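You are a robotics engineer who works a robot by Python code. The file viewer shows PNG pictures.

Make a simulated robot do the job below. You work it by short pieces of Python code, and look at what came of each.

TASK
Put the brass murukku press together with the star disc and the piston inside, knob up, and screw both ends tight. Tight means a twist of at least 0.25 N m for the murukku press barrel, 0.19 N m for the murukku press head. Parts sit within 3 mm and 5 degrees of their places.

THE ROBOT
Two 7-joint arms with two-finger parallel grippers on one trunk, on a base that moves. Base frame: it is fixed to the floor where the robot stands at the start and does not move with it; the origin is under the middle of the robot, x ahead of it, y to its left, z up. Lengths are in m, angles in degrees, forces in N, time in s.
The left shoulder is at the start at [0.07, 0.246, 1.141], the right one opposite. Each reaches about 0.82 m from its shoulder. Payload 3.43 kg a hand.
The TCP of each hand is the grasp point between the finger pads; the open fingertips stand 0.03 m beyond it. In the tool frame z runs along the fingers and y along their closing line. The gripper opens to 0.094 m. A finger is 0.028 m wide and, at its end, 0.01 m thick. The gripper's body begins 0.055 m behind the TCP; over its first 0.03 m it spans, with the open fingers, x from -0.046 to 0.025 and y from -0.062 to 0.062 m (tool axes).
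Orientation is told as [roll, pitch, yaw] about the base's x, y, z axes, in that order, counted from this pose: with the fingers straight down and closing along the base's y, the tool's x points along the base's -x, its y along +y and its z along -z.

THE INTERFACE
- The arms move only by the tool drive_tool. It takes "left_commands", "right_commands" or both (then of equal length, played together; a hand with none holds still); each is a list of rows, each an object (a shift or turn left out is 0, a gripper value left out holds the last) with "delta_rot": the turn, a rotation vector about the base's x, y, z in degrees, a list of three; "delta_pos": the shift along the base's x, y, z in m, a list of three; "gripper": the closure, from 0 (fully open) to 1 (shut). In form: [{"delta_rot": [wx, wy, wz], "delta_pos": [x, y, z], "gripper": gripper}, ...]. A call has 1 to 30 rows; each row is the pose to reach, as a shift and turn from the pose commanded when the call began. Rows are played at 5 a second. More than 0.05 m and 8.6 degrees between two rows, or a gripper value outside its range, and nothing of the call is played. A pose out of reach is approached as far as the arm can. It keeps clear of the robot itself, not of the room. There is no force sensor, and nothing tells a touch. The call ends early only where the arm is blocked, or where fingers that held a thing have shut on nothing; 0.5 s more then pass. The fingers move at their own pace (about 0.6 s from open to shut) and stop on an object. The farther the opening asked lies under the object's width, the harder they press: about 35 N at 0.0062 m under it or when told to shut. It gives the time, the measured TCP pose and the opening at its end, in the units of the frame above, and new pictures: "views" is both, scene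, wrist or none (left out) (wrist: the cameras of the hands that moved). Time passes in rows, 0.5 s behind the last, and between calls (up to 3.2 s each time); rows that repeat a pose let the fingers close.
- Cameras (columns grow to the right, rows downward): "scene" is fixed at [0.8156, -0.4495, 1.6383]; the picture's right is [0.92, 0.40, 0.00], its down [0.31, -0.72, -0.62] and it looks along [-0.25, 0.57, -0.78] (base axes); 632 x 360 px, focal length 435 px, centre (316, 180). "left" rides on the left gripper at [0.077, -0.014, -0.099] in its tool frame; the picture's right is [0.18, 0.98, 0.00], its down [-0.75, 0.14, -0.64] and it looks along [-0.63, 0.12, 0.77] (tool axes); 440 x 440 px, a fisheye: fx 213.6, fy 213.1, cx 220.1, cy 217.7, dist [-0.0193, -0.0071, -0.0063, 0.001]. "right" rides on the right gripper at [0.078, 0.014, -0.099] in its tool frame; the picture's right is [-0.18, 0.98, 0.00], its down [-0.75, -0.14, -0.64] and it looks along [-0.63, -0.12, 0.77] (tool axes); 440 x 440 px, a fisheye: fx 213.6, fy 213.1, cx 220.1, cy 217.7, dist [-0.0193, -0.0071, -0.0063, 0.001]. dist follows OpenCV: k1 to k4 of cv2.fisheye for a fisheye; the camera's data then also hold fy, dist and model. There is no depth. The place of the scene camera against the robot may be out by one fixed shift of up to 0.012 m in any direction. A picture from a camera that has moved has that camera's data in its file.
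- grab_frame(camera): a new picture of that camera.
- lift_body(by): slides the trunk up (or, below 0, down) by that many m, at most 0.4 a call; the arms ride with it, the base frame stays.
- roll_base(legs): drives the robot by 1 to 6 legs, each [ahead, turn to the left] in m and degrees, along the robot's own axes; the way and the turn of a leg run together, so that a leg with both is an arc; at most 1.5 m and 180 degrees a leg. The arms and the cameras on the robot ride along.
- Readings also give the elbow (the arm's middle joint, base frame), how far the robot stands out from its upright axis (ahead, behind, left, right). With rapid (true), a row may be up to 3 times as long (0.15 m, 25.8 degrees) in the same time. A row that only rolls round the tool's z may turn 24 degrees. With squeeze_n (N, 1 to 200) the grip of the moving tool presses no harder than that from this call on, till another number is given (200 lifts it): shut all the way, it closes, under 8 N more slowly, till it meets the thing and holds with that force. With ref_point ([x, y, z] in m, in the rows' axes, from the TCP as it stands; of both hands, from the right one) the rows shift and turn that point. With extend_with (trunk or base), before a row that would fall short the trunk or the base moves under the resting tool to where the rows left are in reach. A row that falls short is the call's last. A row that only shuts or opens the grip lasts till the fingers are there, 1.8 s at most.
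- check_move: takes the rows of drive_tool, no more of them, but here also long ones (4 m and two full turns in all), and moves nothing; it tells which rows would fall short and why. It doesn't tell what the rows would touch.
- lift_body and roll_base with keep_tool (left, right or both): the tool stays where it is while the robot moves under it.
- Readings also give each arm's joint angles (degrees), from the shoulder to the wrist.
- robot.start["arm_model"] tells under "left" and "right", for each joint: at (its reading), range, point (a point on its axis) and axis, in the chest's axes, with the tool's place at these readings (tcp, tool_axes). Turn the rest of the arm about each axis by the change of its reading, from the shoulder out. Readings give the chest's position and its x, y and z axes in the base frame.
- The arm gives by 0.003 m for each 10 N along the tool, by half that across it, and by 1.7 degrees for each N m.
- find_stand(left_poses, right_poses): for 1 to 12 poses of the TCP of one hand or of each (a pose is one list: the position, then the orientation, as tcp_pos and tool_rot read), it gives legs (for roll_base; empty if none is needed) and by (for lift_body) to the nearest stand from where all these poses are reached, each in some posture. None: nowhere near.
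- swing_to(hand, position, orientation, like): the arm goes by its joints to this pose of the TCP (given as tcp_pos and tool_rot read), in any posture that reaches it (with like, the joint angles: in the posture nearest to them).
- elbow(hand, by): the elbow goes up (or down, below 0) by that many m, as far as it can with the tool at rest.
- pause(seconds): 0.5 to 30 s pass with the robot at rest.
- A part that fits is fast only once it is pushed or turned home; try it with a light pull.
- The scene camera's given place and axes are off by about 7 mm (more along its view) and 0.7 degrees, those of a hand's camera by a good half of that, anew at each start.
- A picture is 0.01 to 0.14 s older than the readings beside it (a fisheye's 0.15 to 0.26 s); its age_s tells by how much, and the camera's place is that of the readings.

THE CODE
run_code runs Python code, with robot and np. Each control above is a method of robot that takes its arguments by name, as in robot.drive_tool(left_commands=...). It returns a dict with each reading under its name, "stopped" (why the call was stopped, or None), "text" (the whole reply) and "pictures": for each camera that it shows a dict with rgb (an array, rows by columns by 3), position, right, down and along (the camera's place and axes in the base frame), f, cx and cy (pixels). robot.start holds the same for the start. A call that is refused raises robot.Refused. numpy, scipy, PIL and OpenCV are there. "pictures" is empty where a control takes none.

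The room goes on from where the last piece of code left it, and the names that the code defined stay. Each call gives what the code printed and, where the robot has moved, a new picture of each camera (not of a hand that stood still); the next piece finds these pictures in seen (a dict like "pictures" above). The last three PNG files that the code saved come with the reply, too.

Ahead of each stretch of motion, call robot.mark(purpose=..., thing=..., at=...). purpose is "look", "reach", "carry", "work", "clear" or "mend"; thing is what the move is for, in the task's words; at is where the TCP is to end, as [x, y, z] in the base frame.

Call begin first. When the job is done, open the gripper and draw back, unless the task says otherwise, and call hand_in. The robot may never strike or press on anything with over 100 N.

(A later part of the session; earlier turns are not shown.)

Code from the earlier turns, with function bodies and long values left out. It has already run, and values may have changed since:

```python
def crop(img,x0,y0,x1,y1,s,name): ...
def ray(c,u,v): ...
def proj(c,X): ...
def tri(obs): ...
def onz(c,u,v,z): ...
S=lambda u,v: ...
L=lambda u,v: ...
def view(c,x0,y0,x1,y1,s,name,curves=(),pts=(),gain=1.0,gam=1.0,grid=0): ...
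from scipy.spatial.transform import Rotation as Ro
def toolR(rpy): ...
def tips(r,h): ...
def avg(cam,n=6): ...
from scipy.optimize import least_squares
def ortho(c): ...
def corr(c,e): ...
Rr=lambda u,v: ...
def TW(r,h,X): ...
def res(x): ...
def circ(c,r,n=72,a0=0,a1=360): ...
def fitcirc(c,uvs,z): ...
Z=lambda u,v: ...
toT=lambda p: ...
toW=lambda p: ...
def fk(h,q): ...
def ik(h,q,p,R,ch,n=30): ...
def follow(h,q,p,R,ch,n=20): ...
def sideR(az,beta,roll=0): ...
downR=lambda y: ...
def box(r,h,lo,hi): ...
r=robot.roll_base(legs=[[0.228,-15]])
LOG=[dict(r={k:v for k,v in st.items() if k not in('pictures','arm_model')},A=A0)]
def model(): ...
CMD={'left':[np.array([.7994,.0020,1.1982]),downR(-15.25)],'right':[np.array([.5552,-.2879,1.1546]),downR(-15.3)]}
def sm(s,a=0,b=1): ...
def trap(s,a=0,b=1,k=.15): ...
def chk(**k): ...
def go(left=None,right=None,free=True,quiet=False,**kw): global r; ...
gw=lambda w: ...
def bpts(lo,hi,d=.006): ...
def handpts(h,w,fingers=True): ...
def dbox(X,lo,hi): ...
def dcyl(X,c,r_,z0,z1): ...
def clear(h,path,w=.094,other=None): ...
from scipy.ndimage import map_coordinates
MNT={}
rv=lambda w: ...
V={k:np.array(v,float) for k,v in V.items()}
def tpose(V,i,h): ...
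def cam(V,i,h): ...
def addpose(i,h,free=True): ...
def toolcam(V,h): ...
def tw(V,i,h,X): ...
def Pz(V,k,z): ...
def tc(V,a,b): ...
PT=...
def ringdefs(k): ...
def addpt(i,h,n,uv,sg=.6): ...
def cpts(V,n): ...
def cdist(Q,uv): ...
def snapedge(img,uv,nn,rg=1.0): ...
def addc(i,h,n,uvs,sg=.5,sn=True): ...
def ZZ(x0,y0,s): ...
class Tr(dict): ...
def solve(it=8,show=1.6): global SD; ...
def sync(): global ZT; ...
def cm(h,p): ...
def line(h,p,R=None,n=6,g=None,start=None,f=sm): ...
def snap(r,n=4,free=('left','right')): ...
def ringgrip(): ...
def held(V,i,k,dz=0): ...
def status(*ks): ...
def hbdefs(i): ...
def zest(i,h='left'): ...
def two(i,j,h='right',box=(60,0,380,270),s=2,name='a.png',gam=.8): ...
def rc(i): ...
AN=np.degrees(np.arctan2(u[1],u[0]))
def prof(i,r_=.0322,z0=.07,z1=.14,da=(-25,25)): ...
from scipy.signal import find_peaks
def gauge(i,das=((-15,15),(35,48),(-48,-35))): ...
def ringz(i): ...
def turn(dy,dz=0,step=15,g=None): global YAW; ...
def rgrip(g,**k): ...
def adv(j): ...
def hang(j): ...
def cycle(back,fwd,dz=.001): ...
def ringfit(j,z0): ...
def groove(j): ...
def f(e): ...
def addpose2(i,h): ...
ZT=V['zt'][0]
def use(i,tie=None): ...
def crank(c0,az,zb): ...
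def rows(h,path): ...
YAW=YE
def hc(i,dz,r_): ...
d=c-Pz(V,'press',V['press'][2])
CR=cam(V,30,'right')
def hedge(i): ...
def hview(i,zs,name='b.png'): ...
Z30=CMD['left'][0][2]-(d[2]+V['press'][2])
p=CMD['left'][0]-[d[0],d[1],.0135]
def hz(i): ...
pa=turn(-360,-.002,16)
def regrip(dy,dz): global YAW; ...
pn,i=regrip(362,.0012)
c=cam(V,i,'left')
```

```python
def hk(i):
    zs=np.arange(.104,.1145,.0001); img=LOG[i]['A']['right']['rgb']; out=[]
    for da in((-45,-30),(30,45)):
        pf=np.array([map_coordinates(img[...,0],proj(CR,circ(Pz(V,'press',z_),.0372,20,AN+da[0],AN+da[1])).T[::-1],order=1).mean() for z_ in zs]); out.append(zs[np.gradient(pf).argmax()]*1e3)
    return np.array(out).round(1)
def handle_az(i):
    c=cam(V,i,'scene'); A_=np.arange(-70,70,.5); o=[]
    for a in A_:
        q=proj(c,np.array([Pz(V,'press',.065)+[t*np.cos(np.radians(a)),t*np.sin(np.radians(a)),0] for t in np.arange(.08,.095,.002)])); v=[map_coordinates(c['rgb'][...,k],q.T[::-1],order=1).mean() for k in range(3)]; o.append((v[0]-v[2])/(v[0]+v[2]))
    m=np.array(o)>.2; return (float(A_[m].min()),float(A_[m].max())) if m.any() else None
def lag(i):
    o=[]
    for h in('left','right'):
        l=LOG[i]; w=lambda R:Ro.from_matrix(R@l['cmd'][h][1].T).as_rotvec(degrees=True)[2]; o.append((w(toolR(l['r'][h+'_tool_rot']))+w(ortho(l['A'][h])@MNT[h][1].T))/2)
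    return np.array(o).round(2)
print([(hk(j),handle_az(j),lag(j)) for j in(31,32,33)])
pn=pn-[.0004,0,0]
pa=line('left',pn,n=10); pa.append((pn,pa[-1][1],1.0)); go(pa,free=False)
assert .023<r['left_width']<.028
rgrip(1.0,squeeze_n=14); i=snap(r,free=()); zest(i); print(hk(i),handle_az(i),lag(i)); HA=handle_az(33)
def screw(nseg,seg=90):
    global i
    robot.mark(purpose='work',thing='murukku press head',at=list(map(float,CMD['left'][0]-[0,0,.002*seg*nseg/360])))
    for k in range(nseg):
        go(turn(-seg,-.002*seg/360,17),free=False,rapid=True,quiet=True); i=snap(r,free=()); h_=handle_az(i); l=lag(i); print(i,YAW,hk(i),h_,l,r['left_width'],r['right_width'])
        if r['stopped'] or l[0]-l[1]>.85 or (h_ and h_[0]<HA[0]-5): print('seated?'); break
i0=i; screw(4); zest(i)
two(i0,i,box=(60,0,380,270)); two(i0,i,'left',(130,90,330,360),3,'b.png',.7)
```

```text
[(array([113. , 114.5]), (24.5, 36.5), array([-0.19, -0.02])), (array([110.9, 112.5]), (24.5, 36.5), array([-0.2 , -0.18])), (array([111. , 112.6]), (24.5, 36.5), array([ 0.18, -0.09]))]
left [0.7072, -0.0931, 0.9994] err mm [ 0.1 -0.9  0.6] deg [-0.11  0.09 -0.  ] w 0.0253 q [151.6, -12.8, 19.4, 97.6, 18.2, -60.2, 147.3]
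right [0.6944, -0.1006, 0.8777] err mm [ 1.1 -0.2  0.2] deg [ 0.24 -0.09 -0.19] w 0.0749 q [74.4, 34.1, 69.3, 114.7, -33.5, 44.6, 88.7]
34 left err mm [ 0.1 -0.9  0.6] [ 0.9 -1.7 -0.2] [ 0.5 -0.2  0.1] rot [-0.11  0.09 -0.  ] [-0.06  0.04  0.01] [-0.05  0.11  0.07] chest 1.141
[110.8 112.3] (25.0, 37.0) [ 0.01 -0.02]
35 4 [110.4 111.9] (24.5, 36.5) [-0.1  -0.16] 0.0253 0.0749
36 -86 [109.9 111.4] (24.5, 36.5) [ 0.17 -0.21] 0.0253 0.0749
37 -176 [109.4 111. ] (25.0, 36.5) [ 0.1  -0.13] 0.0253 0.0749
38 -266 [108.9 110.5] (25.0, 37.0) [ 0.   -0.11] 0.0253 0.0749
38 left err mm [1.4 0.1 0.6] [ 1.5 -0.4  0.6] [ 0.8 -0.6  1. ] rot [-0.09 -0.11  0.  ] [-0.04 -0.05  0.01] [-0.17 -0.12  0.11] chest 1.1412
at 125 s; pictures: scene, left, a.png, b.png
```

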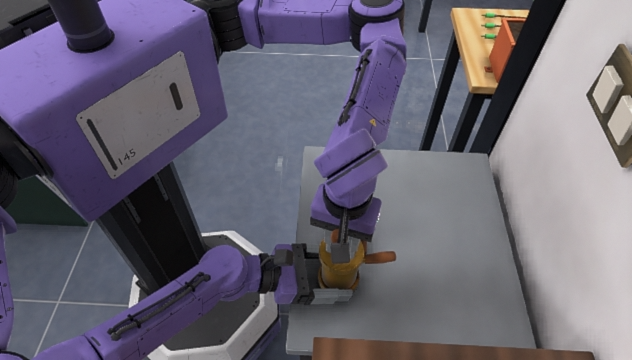

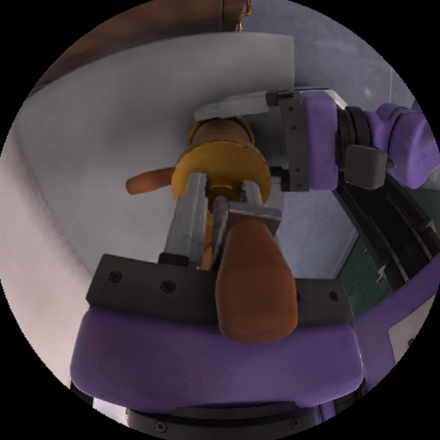

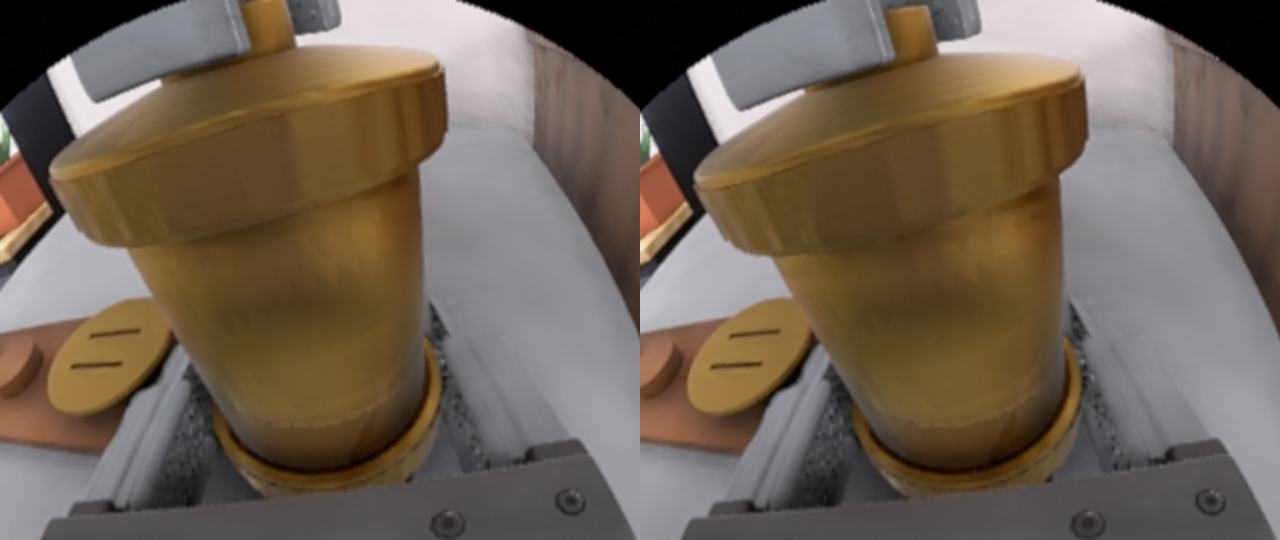

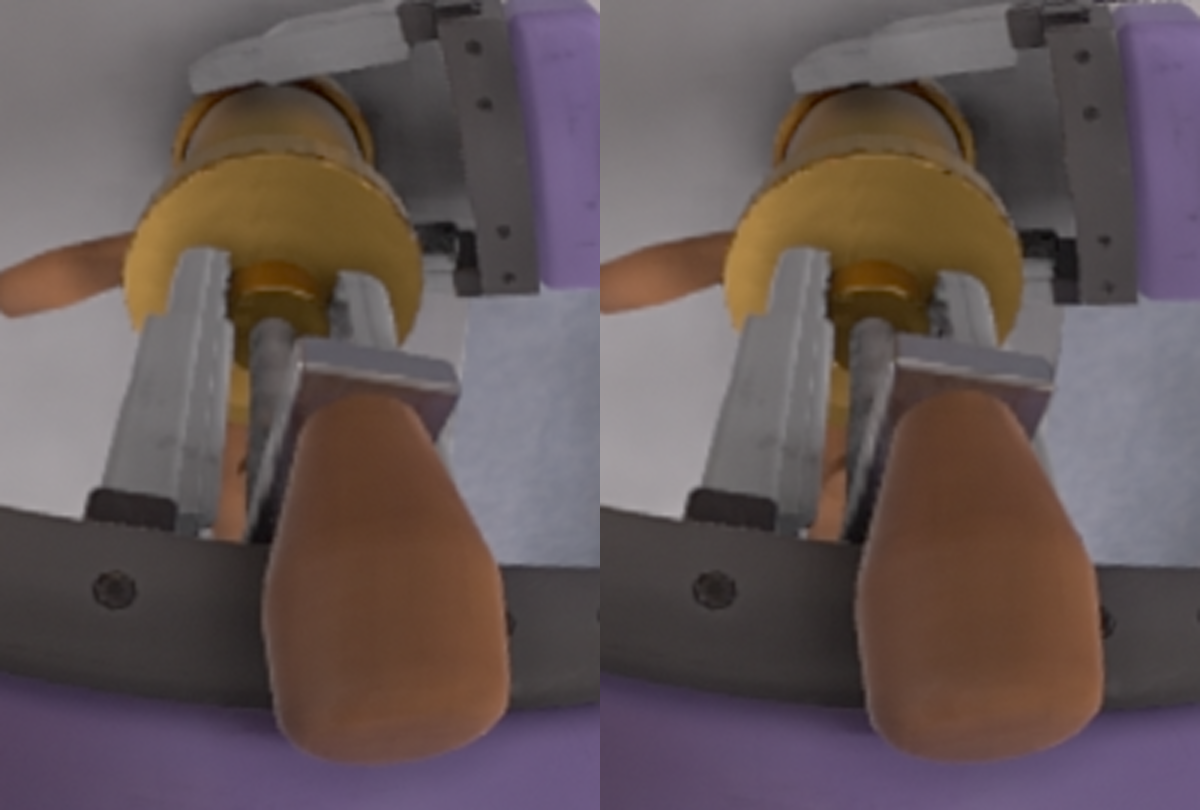

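```python
pn,i=regrip(360,.0008)
assert abs(hk(i)[0]-108.9)<.6
pa=line('left',pn,n=10); pa.append((pn,pa[-1][1],1.0)); go(pa,free=False)
assert .023<r['left_width']<.028 and not r['stopped']
i=snap(r,free=()); zest(i); print(hk(i),handle_az(i),lag(i))
i0=i; screw(5,70); zest(i); zest(i,'right')
two(i0,i,box=(60,0,380,270)); two(i0,i,'left',(130,90,330,360),3,'b.png',.7)
```

```text
39 left err mm [-0.7 -0.1  0.6] [ 1.3 -0.1 -0.6] [ 0.7  0.4 -0.5] rot [-0.01  0.2  -0.  ] [0.11 0.22 0.01] [ 0.06  0.26 -0.03] chest 1.1413
39 [[(116.1, 4.9), (109.1, 4.4)], [(111.0, 6.2), (118.4, 2.7)], [(110.5, 10.7), (108.5, 2.4)]]
left [0.7076, -0.0918, 0.9973] err mm [ 0.5  0.4 -0.3] deg [-0.01  0.2  -0.1 ] w 0.0249 q [151.9, -14.4, 18.1, 97.6, 20.9, -60.2, 145.2]
right [0.6946, -0.1005, 0.8776] err mm [ 1.3 -0.1  0.1] deg [ 0.21 -0.22 -0.18] w 0.0749 q [74.5, 34.0, 69.3, 114.7, -33.4, 44.6, 88.6]
40 left err mm [ 0.5  0.4 -0.3] [ 1.3 -0.2 -1.3] [ 1.4  0.3 -0.1] rot [-0.01  0.2  -0.1 ] [ 0.02  0.25 -0.16] [-0.05  0.16  0.01] chest 1.1412
[109.1 110.5] (25.0, 37.0) [-0.13 -0.09]
41 24 [108.6 110.1] (25.0, 37.0) [ 0.01 -0.17] 0.0249 0.0749
42 -46 [108.2 109.7] (25.0, 37.0) [-0.03 -0.18] 0.0249 0.0749
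43 -116 [108.  109.5] (24.5, 36.5) [ 0.42 -0.47] 0.0248 0.0749
seated?
43 left err mm [1.  0.3 1.6] [0.5 1.2 0.4] [0.5 0.5 0.3] rot [ 0.01 -0.45  0.5 ] [ 0.06 -0.47  0.35] [ 0.06 -0.34  0.47] chest 1.141
43 right err mm [ 1.3 -0.   0.1] [ 0.2 -2.8  0.6] [0.6 0.4 0.7] rot [ 0.1  -0.05 -0.58] [ 0.2  -0.02 -0.36] [ 0.21 -0.15 -0.5 ] chest 1.141
at 140 s; pictures: scene, left, a.png, b.png
```

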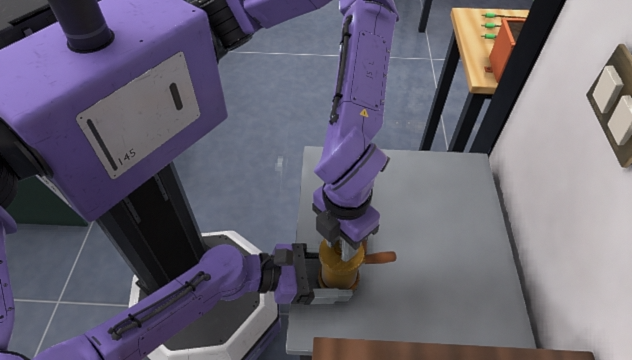

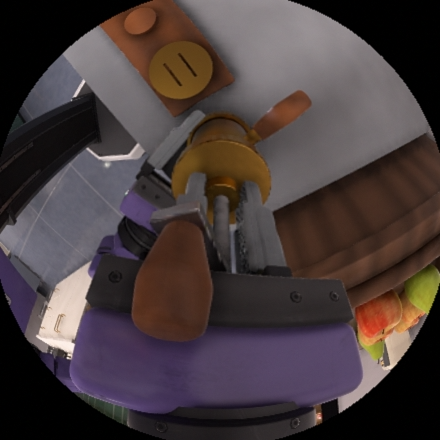

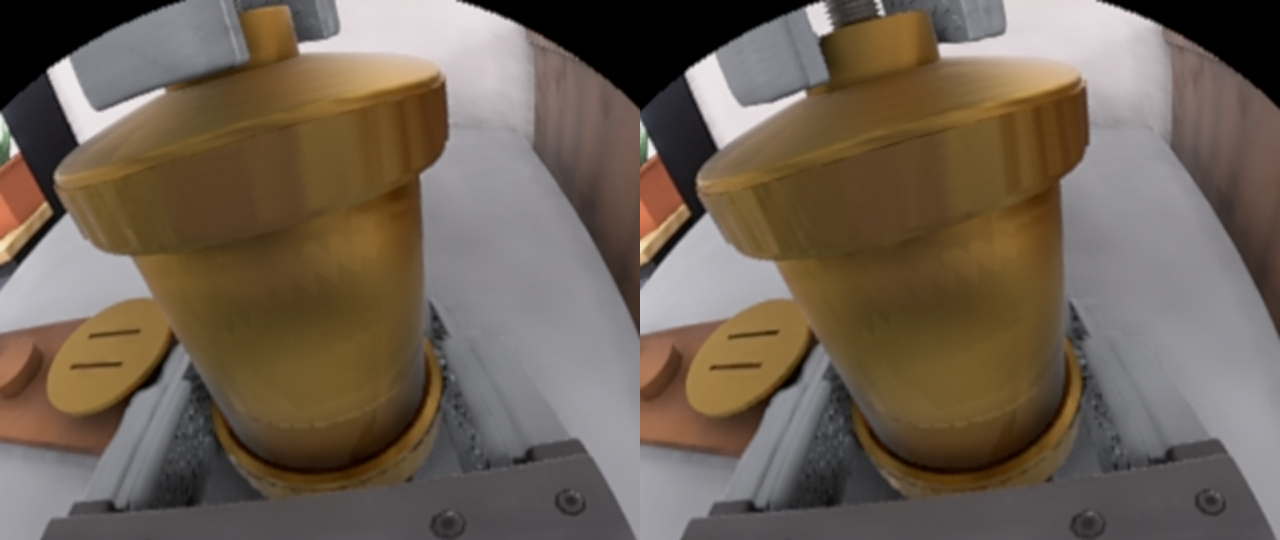

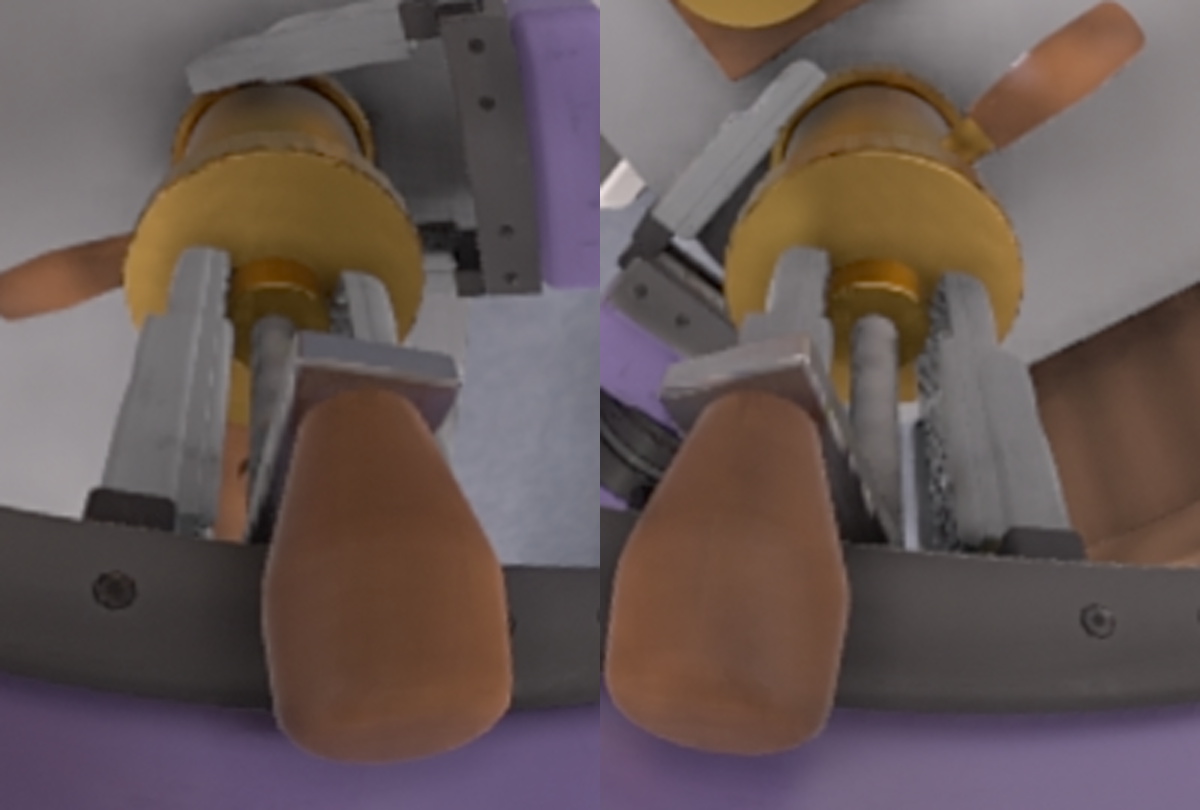

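```python
def plang(uvs):
    tc_=toolcam(V,'left'); uv=np.array(uvs)
    f=lambda e:(proj(tc_,np.array([[V['pl'][2],-V['pl'][3],0],[V['pl'][2],V['pl'][3],0]])@rv([0,0,e[0]]).T+[0,0,e[1]])-uv).ravel()
    s=least_squares(f,[0,-.052]); return np.degrees(s.x[0]),s.x[1],s.fun.round(1)
print(plang(ZZ(130,90,3)((296,362),(460,386))))
th=plang(ZZ(130-200,90,3)((660,394),(810,357))); print(th)
view(cam(V,43,'left'),120,150,320,350,5,'a.png',gam=.6);
```

```text
(np.float64(0.8454920285311275), np.float64(-0.0528972443456357), array([ 0.6, -0.4, -1. ,  0.7]))
(np.float64(-26.710018879809436), np.float64(-0.052152322028653685), array([ 0.5, -0.3, -0.4,  0.4]))
at 140 s; pictures: a.png
```

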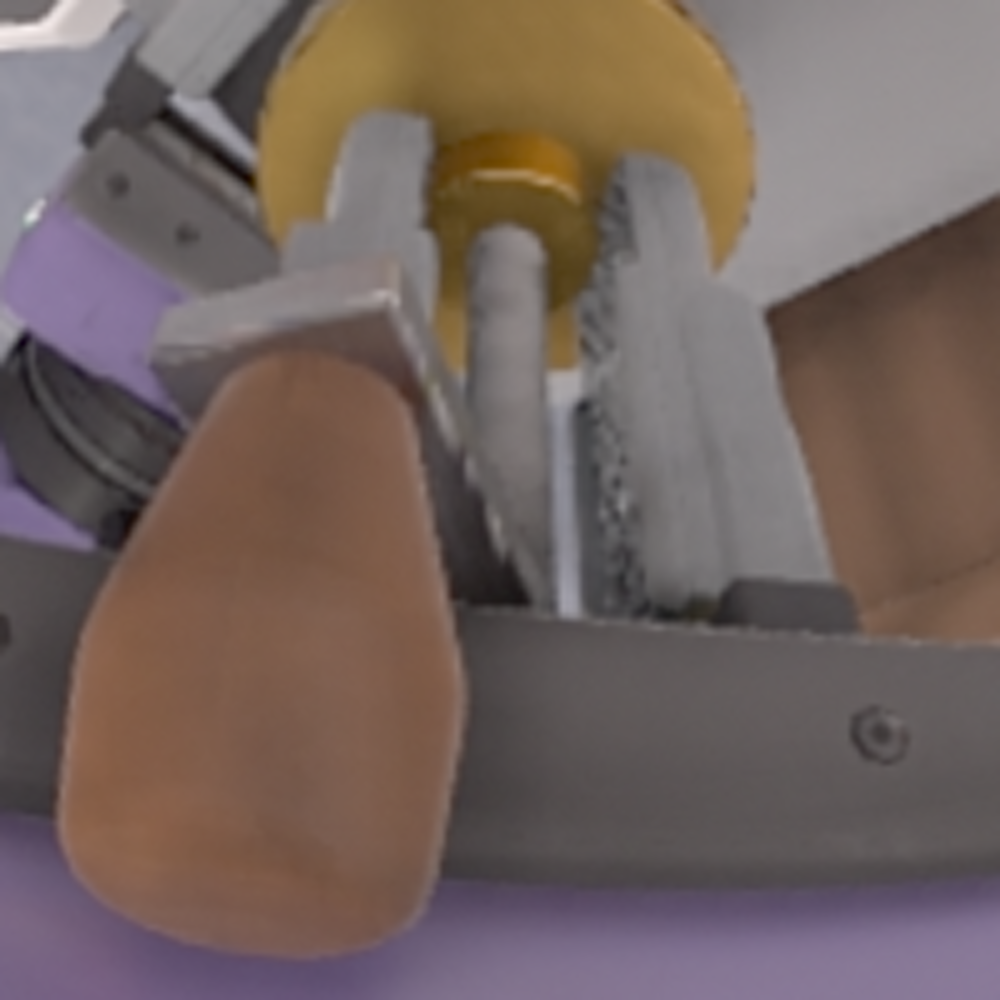

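```python
p0,Ra=CMD['left']; y0=YAW; YAW+=27.1; p=p0+[0,0,.0705]; n=8
pa=[(p0,Ra,gw(.036))]+[(p0+(p-p0)*sm(s,.1,1),downR(y0+27.1*sm(s,0,.75)),None) for s in np.linspace(0,1,n+1)[1:]]; pa.append((p,pa[-1][1],1.0))
robot.mark(purpose='reach',thing='murukku press head',at=list(map(float,p)))
go(pa,[(*CMD['right'],1.0)]*len(pa),free=False,squeeze_n=200); i0=snap(r,free=()); zest(i0); print(hk(i0),handle_az(i0),lag(i0))
assert .006<r['left_width']<.02
robot.mark(purpose='work',thing='murukku press head',at=list(map(float,p)))
go(turn(-7,0,2.5),free=False); i=snap(r,free=()); zest(i); zest(i,'right'); print(hk(i),handle_az(i),lag(i))
two(i0,i,box=(60,0,380,270)); two(i0,i,'left',(140,70,320,250),3,'b.png',.7)
```

```text
left [0.7086, -0.0928, 1.0674] err mm [ 1.5 -0.6  0.4] deg [-0.19 -0.21  0.9 ] w 0.0157 q [135.5, 19.9, 53.9, 94.6, -21.7, -88.2, 7.6]
right [0.6948, -0.1005, 0.8775] err mm [ 1.5 -0.1 -0. ] deg [ 0.23 -0.33 -0.77] w 0.0747 q [74.3, 33.9, 69.4, 114.9, -33.7, 45.8, 88.3]
44 left err mm [ 1.5 -0.6  0.4] [-0.3  0.4 -0.8] [1.  0.4 1. ] rot [-0.19 -0.21  0.9 ] [-0.21 -0.21  0.78] [-0.19 -0.18  0.78] chest 1.1405
[108.4 109.7] (24.0, 36.0) [ 0.84 -0.75]
left [0.7077, -0.0927, 1.0676] err mm [ 0.6 -0.5  0.6] deg [-0.1   0.01  1.9 ] w 0.0176 q [134.6, 20.4, 55.0, 94.5, -22.2, -89.2, 2.7]
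right [0.6945, -0.1004, 0.8776] err mm [ 1.2 -0.   0.1] deg [ 0.13 -0.16 -1.47] w 0.0747 q [74.4, 33.6, 69.3, 115.1, -33.4, 47.1, 87.7]
45 left err mm [ 0.6 -0.5  0.6] [ 0.2  0.9 -0.8] [0.5 0.2 1. ] rot [-0.1   0.01  1.9 ] [-0.12  0.07  1.81] [-0.13  0.02  1.94] chest 1.1409
45 right err mm [ 1.2 -0.   0.1] [ 0.6 -2.4  0.6] [ 0.2 -0.2  0.9] rot [ 0.13 -0.16 -1.47] [ 0.07 -0.06 -1.46] [ 0.15 -0.13 -1.5 ] chest 1.1409
[108.3 109.7] (23.0, 35.5) [ 1.85 -1.47]
at 145 s; pictures: scene, left, a.png, b.png
```

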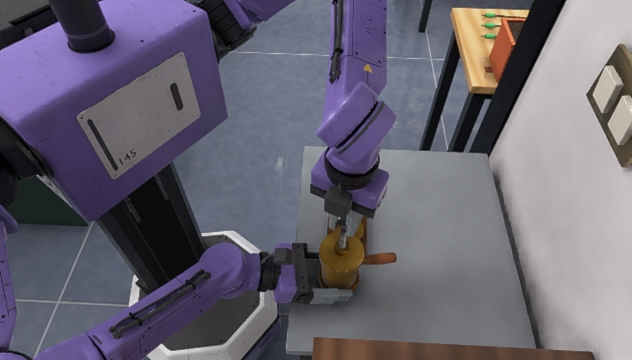

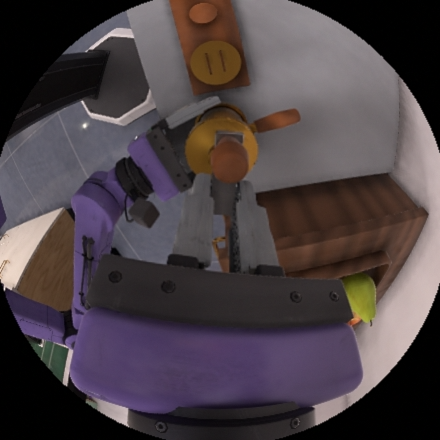

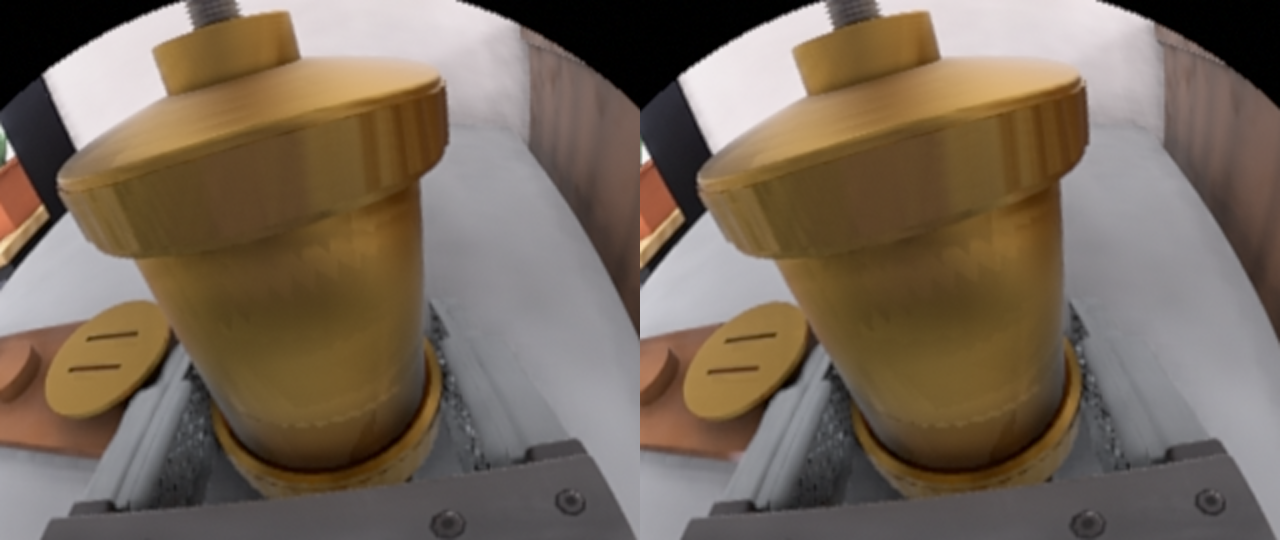

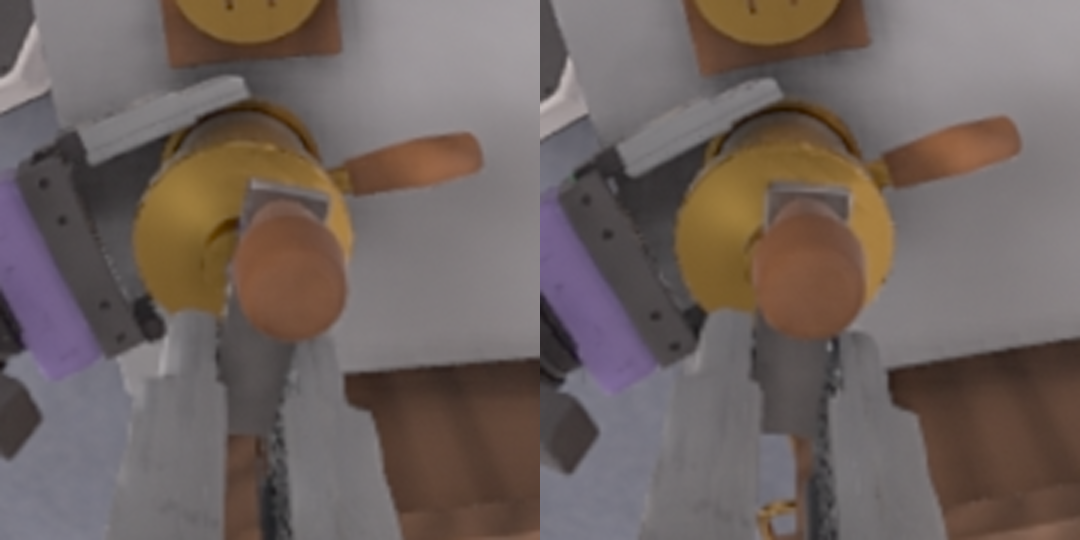

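```python
p0,Ra=CMD['left']; pr,Rr_=CMD['right']; n=12; ss=np.linspace(0,1,n+1)[1:]
pl=p0+np.r_[toW([-.03,.08,0])[:2],.11]; pe=pr-Rr_[:,2]*.095
LP=[(p0,Ra,gw(.06))]+[(np.r_[p0[:2]+(pl-p0)[:2]*sm(s,.45,1),p0[2]+.11*sm(s,0,.75)],Ra,None if s<.5 else 0.) for s in ss]
RP=[(pr,Rr_,None)]+[(pr+(pe-pr)*sm(s,.25,1),Rr_,gw(.083) if s<.75 else 0.) for s in ss]
clear('right',RP,.083,LP); chk(left=LP,right=RP)
robot.mark(purpose='clear',thing='murukku press',at=list(map(float,pl)))
go(LP,RP); i=snap(r,free=())
cv=[circ(Pz(V,'press',.001),.0375),circ(Pz(V,'press',.094),.0372)]
view(cam(V,i,'right'),100,0,340,220,5,'a.png',cv,gam=.8)
view(cam(V,i,'scene'),270,135,530,355,4,'b.png',[cpts(V,'slot'),cpts(V,'sieve')],[PT[f'rack{k}'](V) for k in(1,2,3,4)],gam=.8);
```

```text
right {'table': (0.0008, 3), 'rack': (0.0011, 0), 'ring': (0.002, 4), 'barrel': (0.0065, 0), 'piston': (0.0115, 4), 'other': (0.0418, 0)}
every row is in reach
left [0.6526, -0.0275, 1.178] err mm [ 0.9 -0.3  1. ] deg [-0.1   0.01  0.1 ] w 0.094 q [151.8, 32.0, 56.7, 103.8, -7.5, -105.2, 7.4]
right [0.617, -0.1486, 0.9073] err mm [ 0.4 -0.5  0.4] deg [ 0.03 -0.1   0.03] w 0.0937 q [77.4, 51.8, 65.0, 134.2, -37.0, 46.5, 85.1]
at 148 s; pictures: scene, right, left, a.png, b.png
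```

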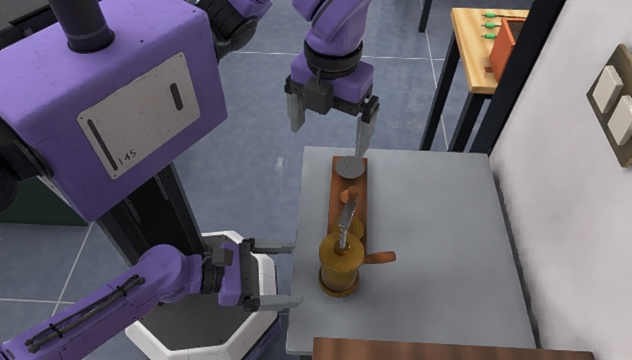

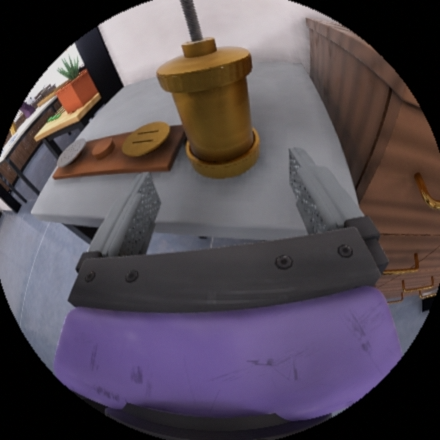

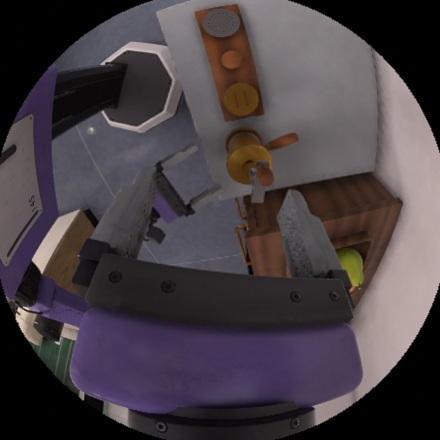

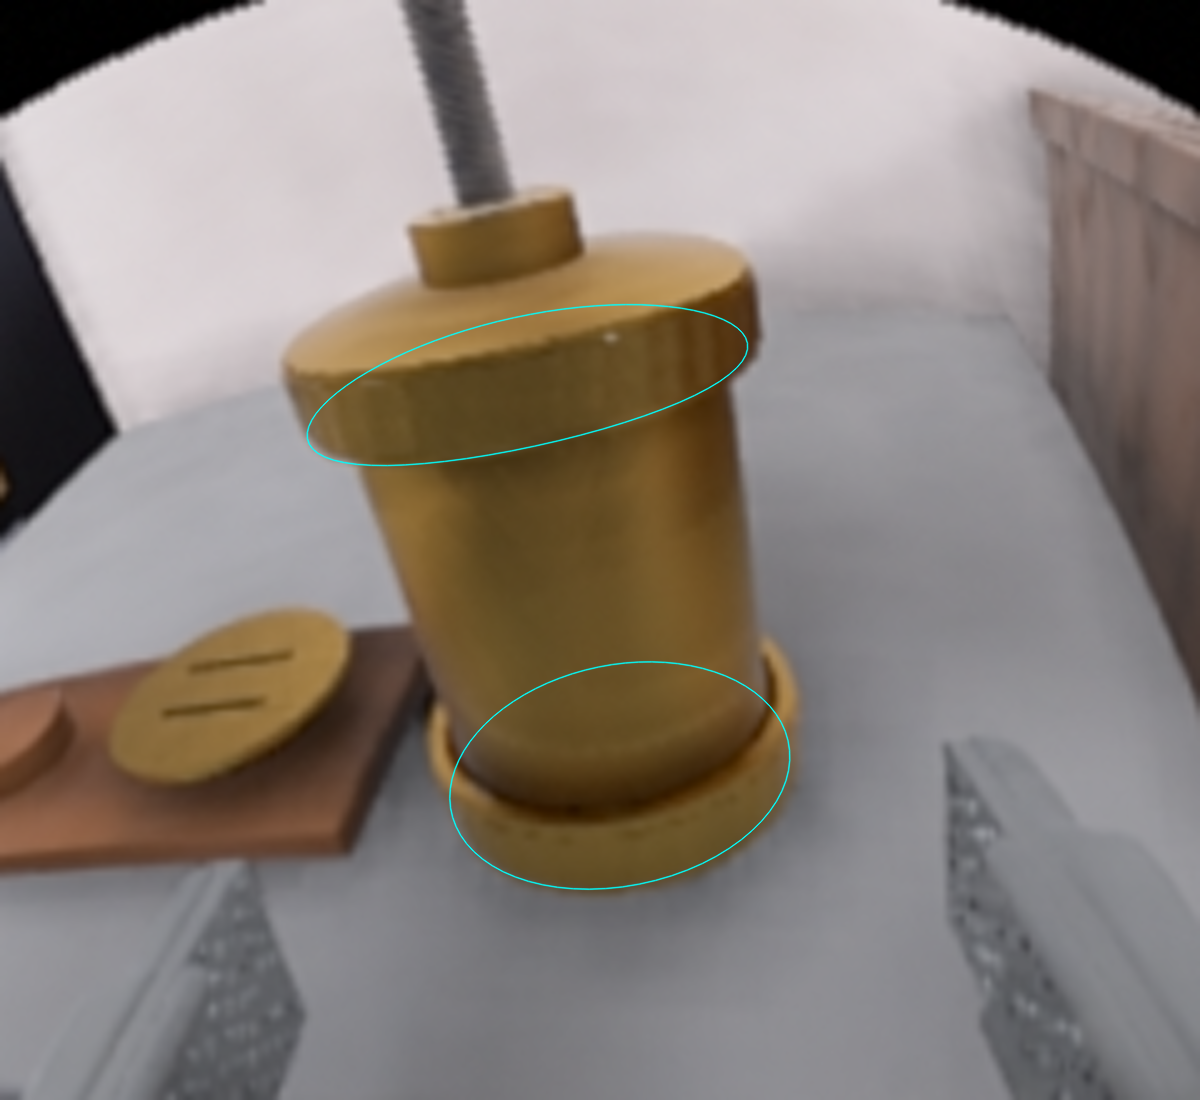

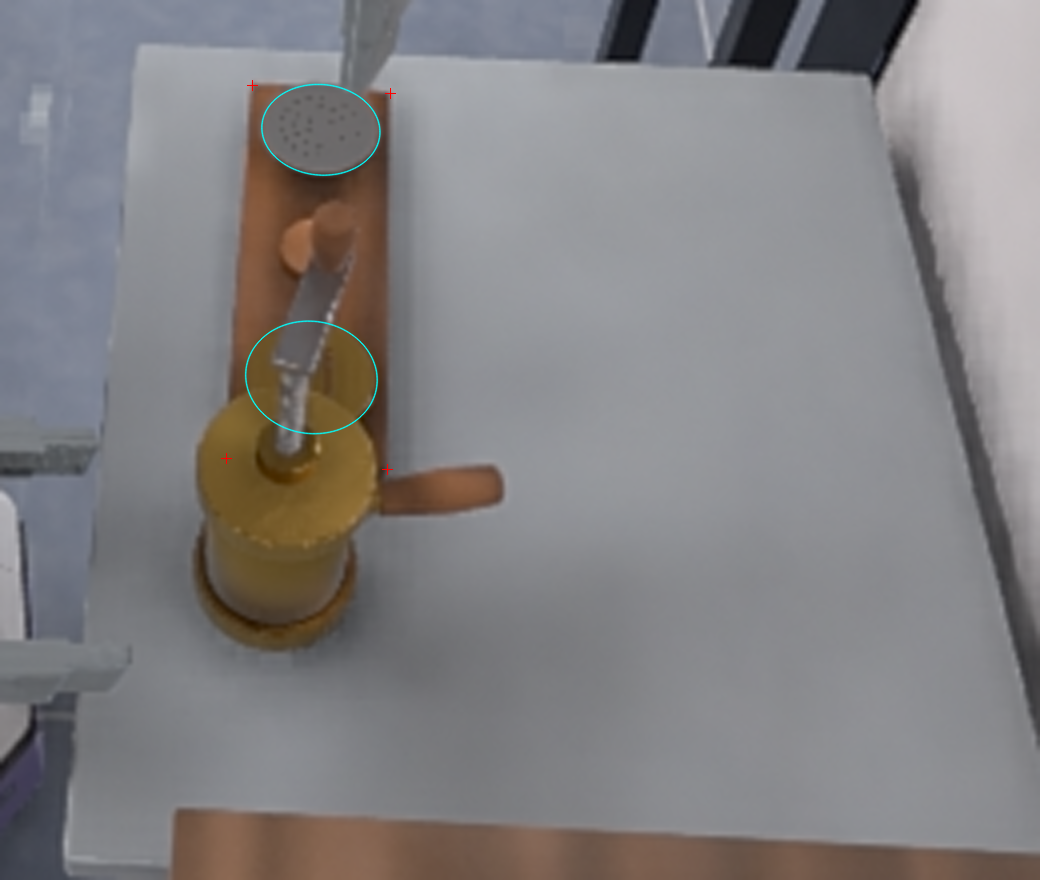

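Request:
hand_in()

```text
Handed in.
```

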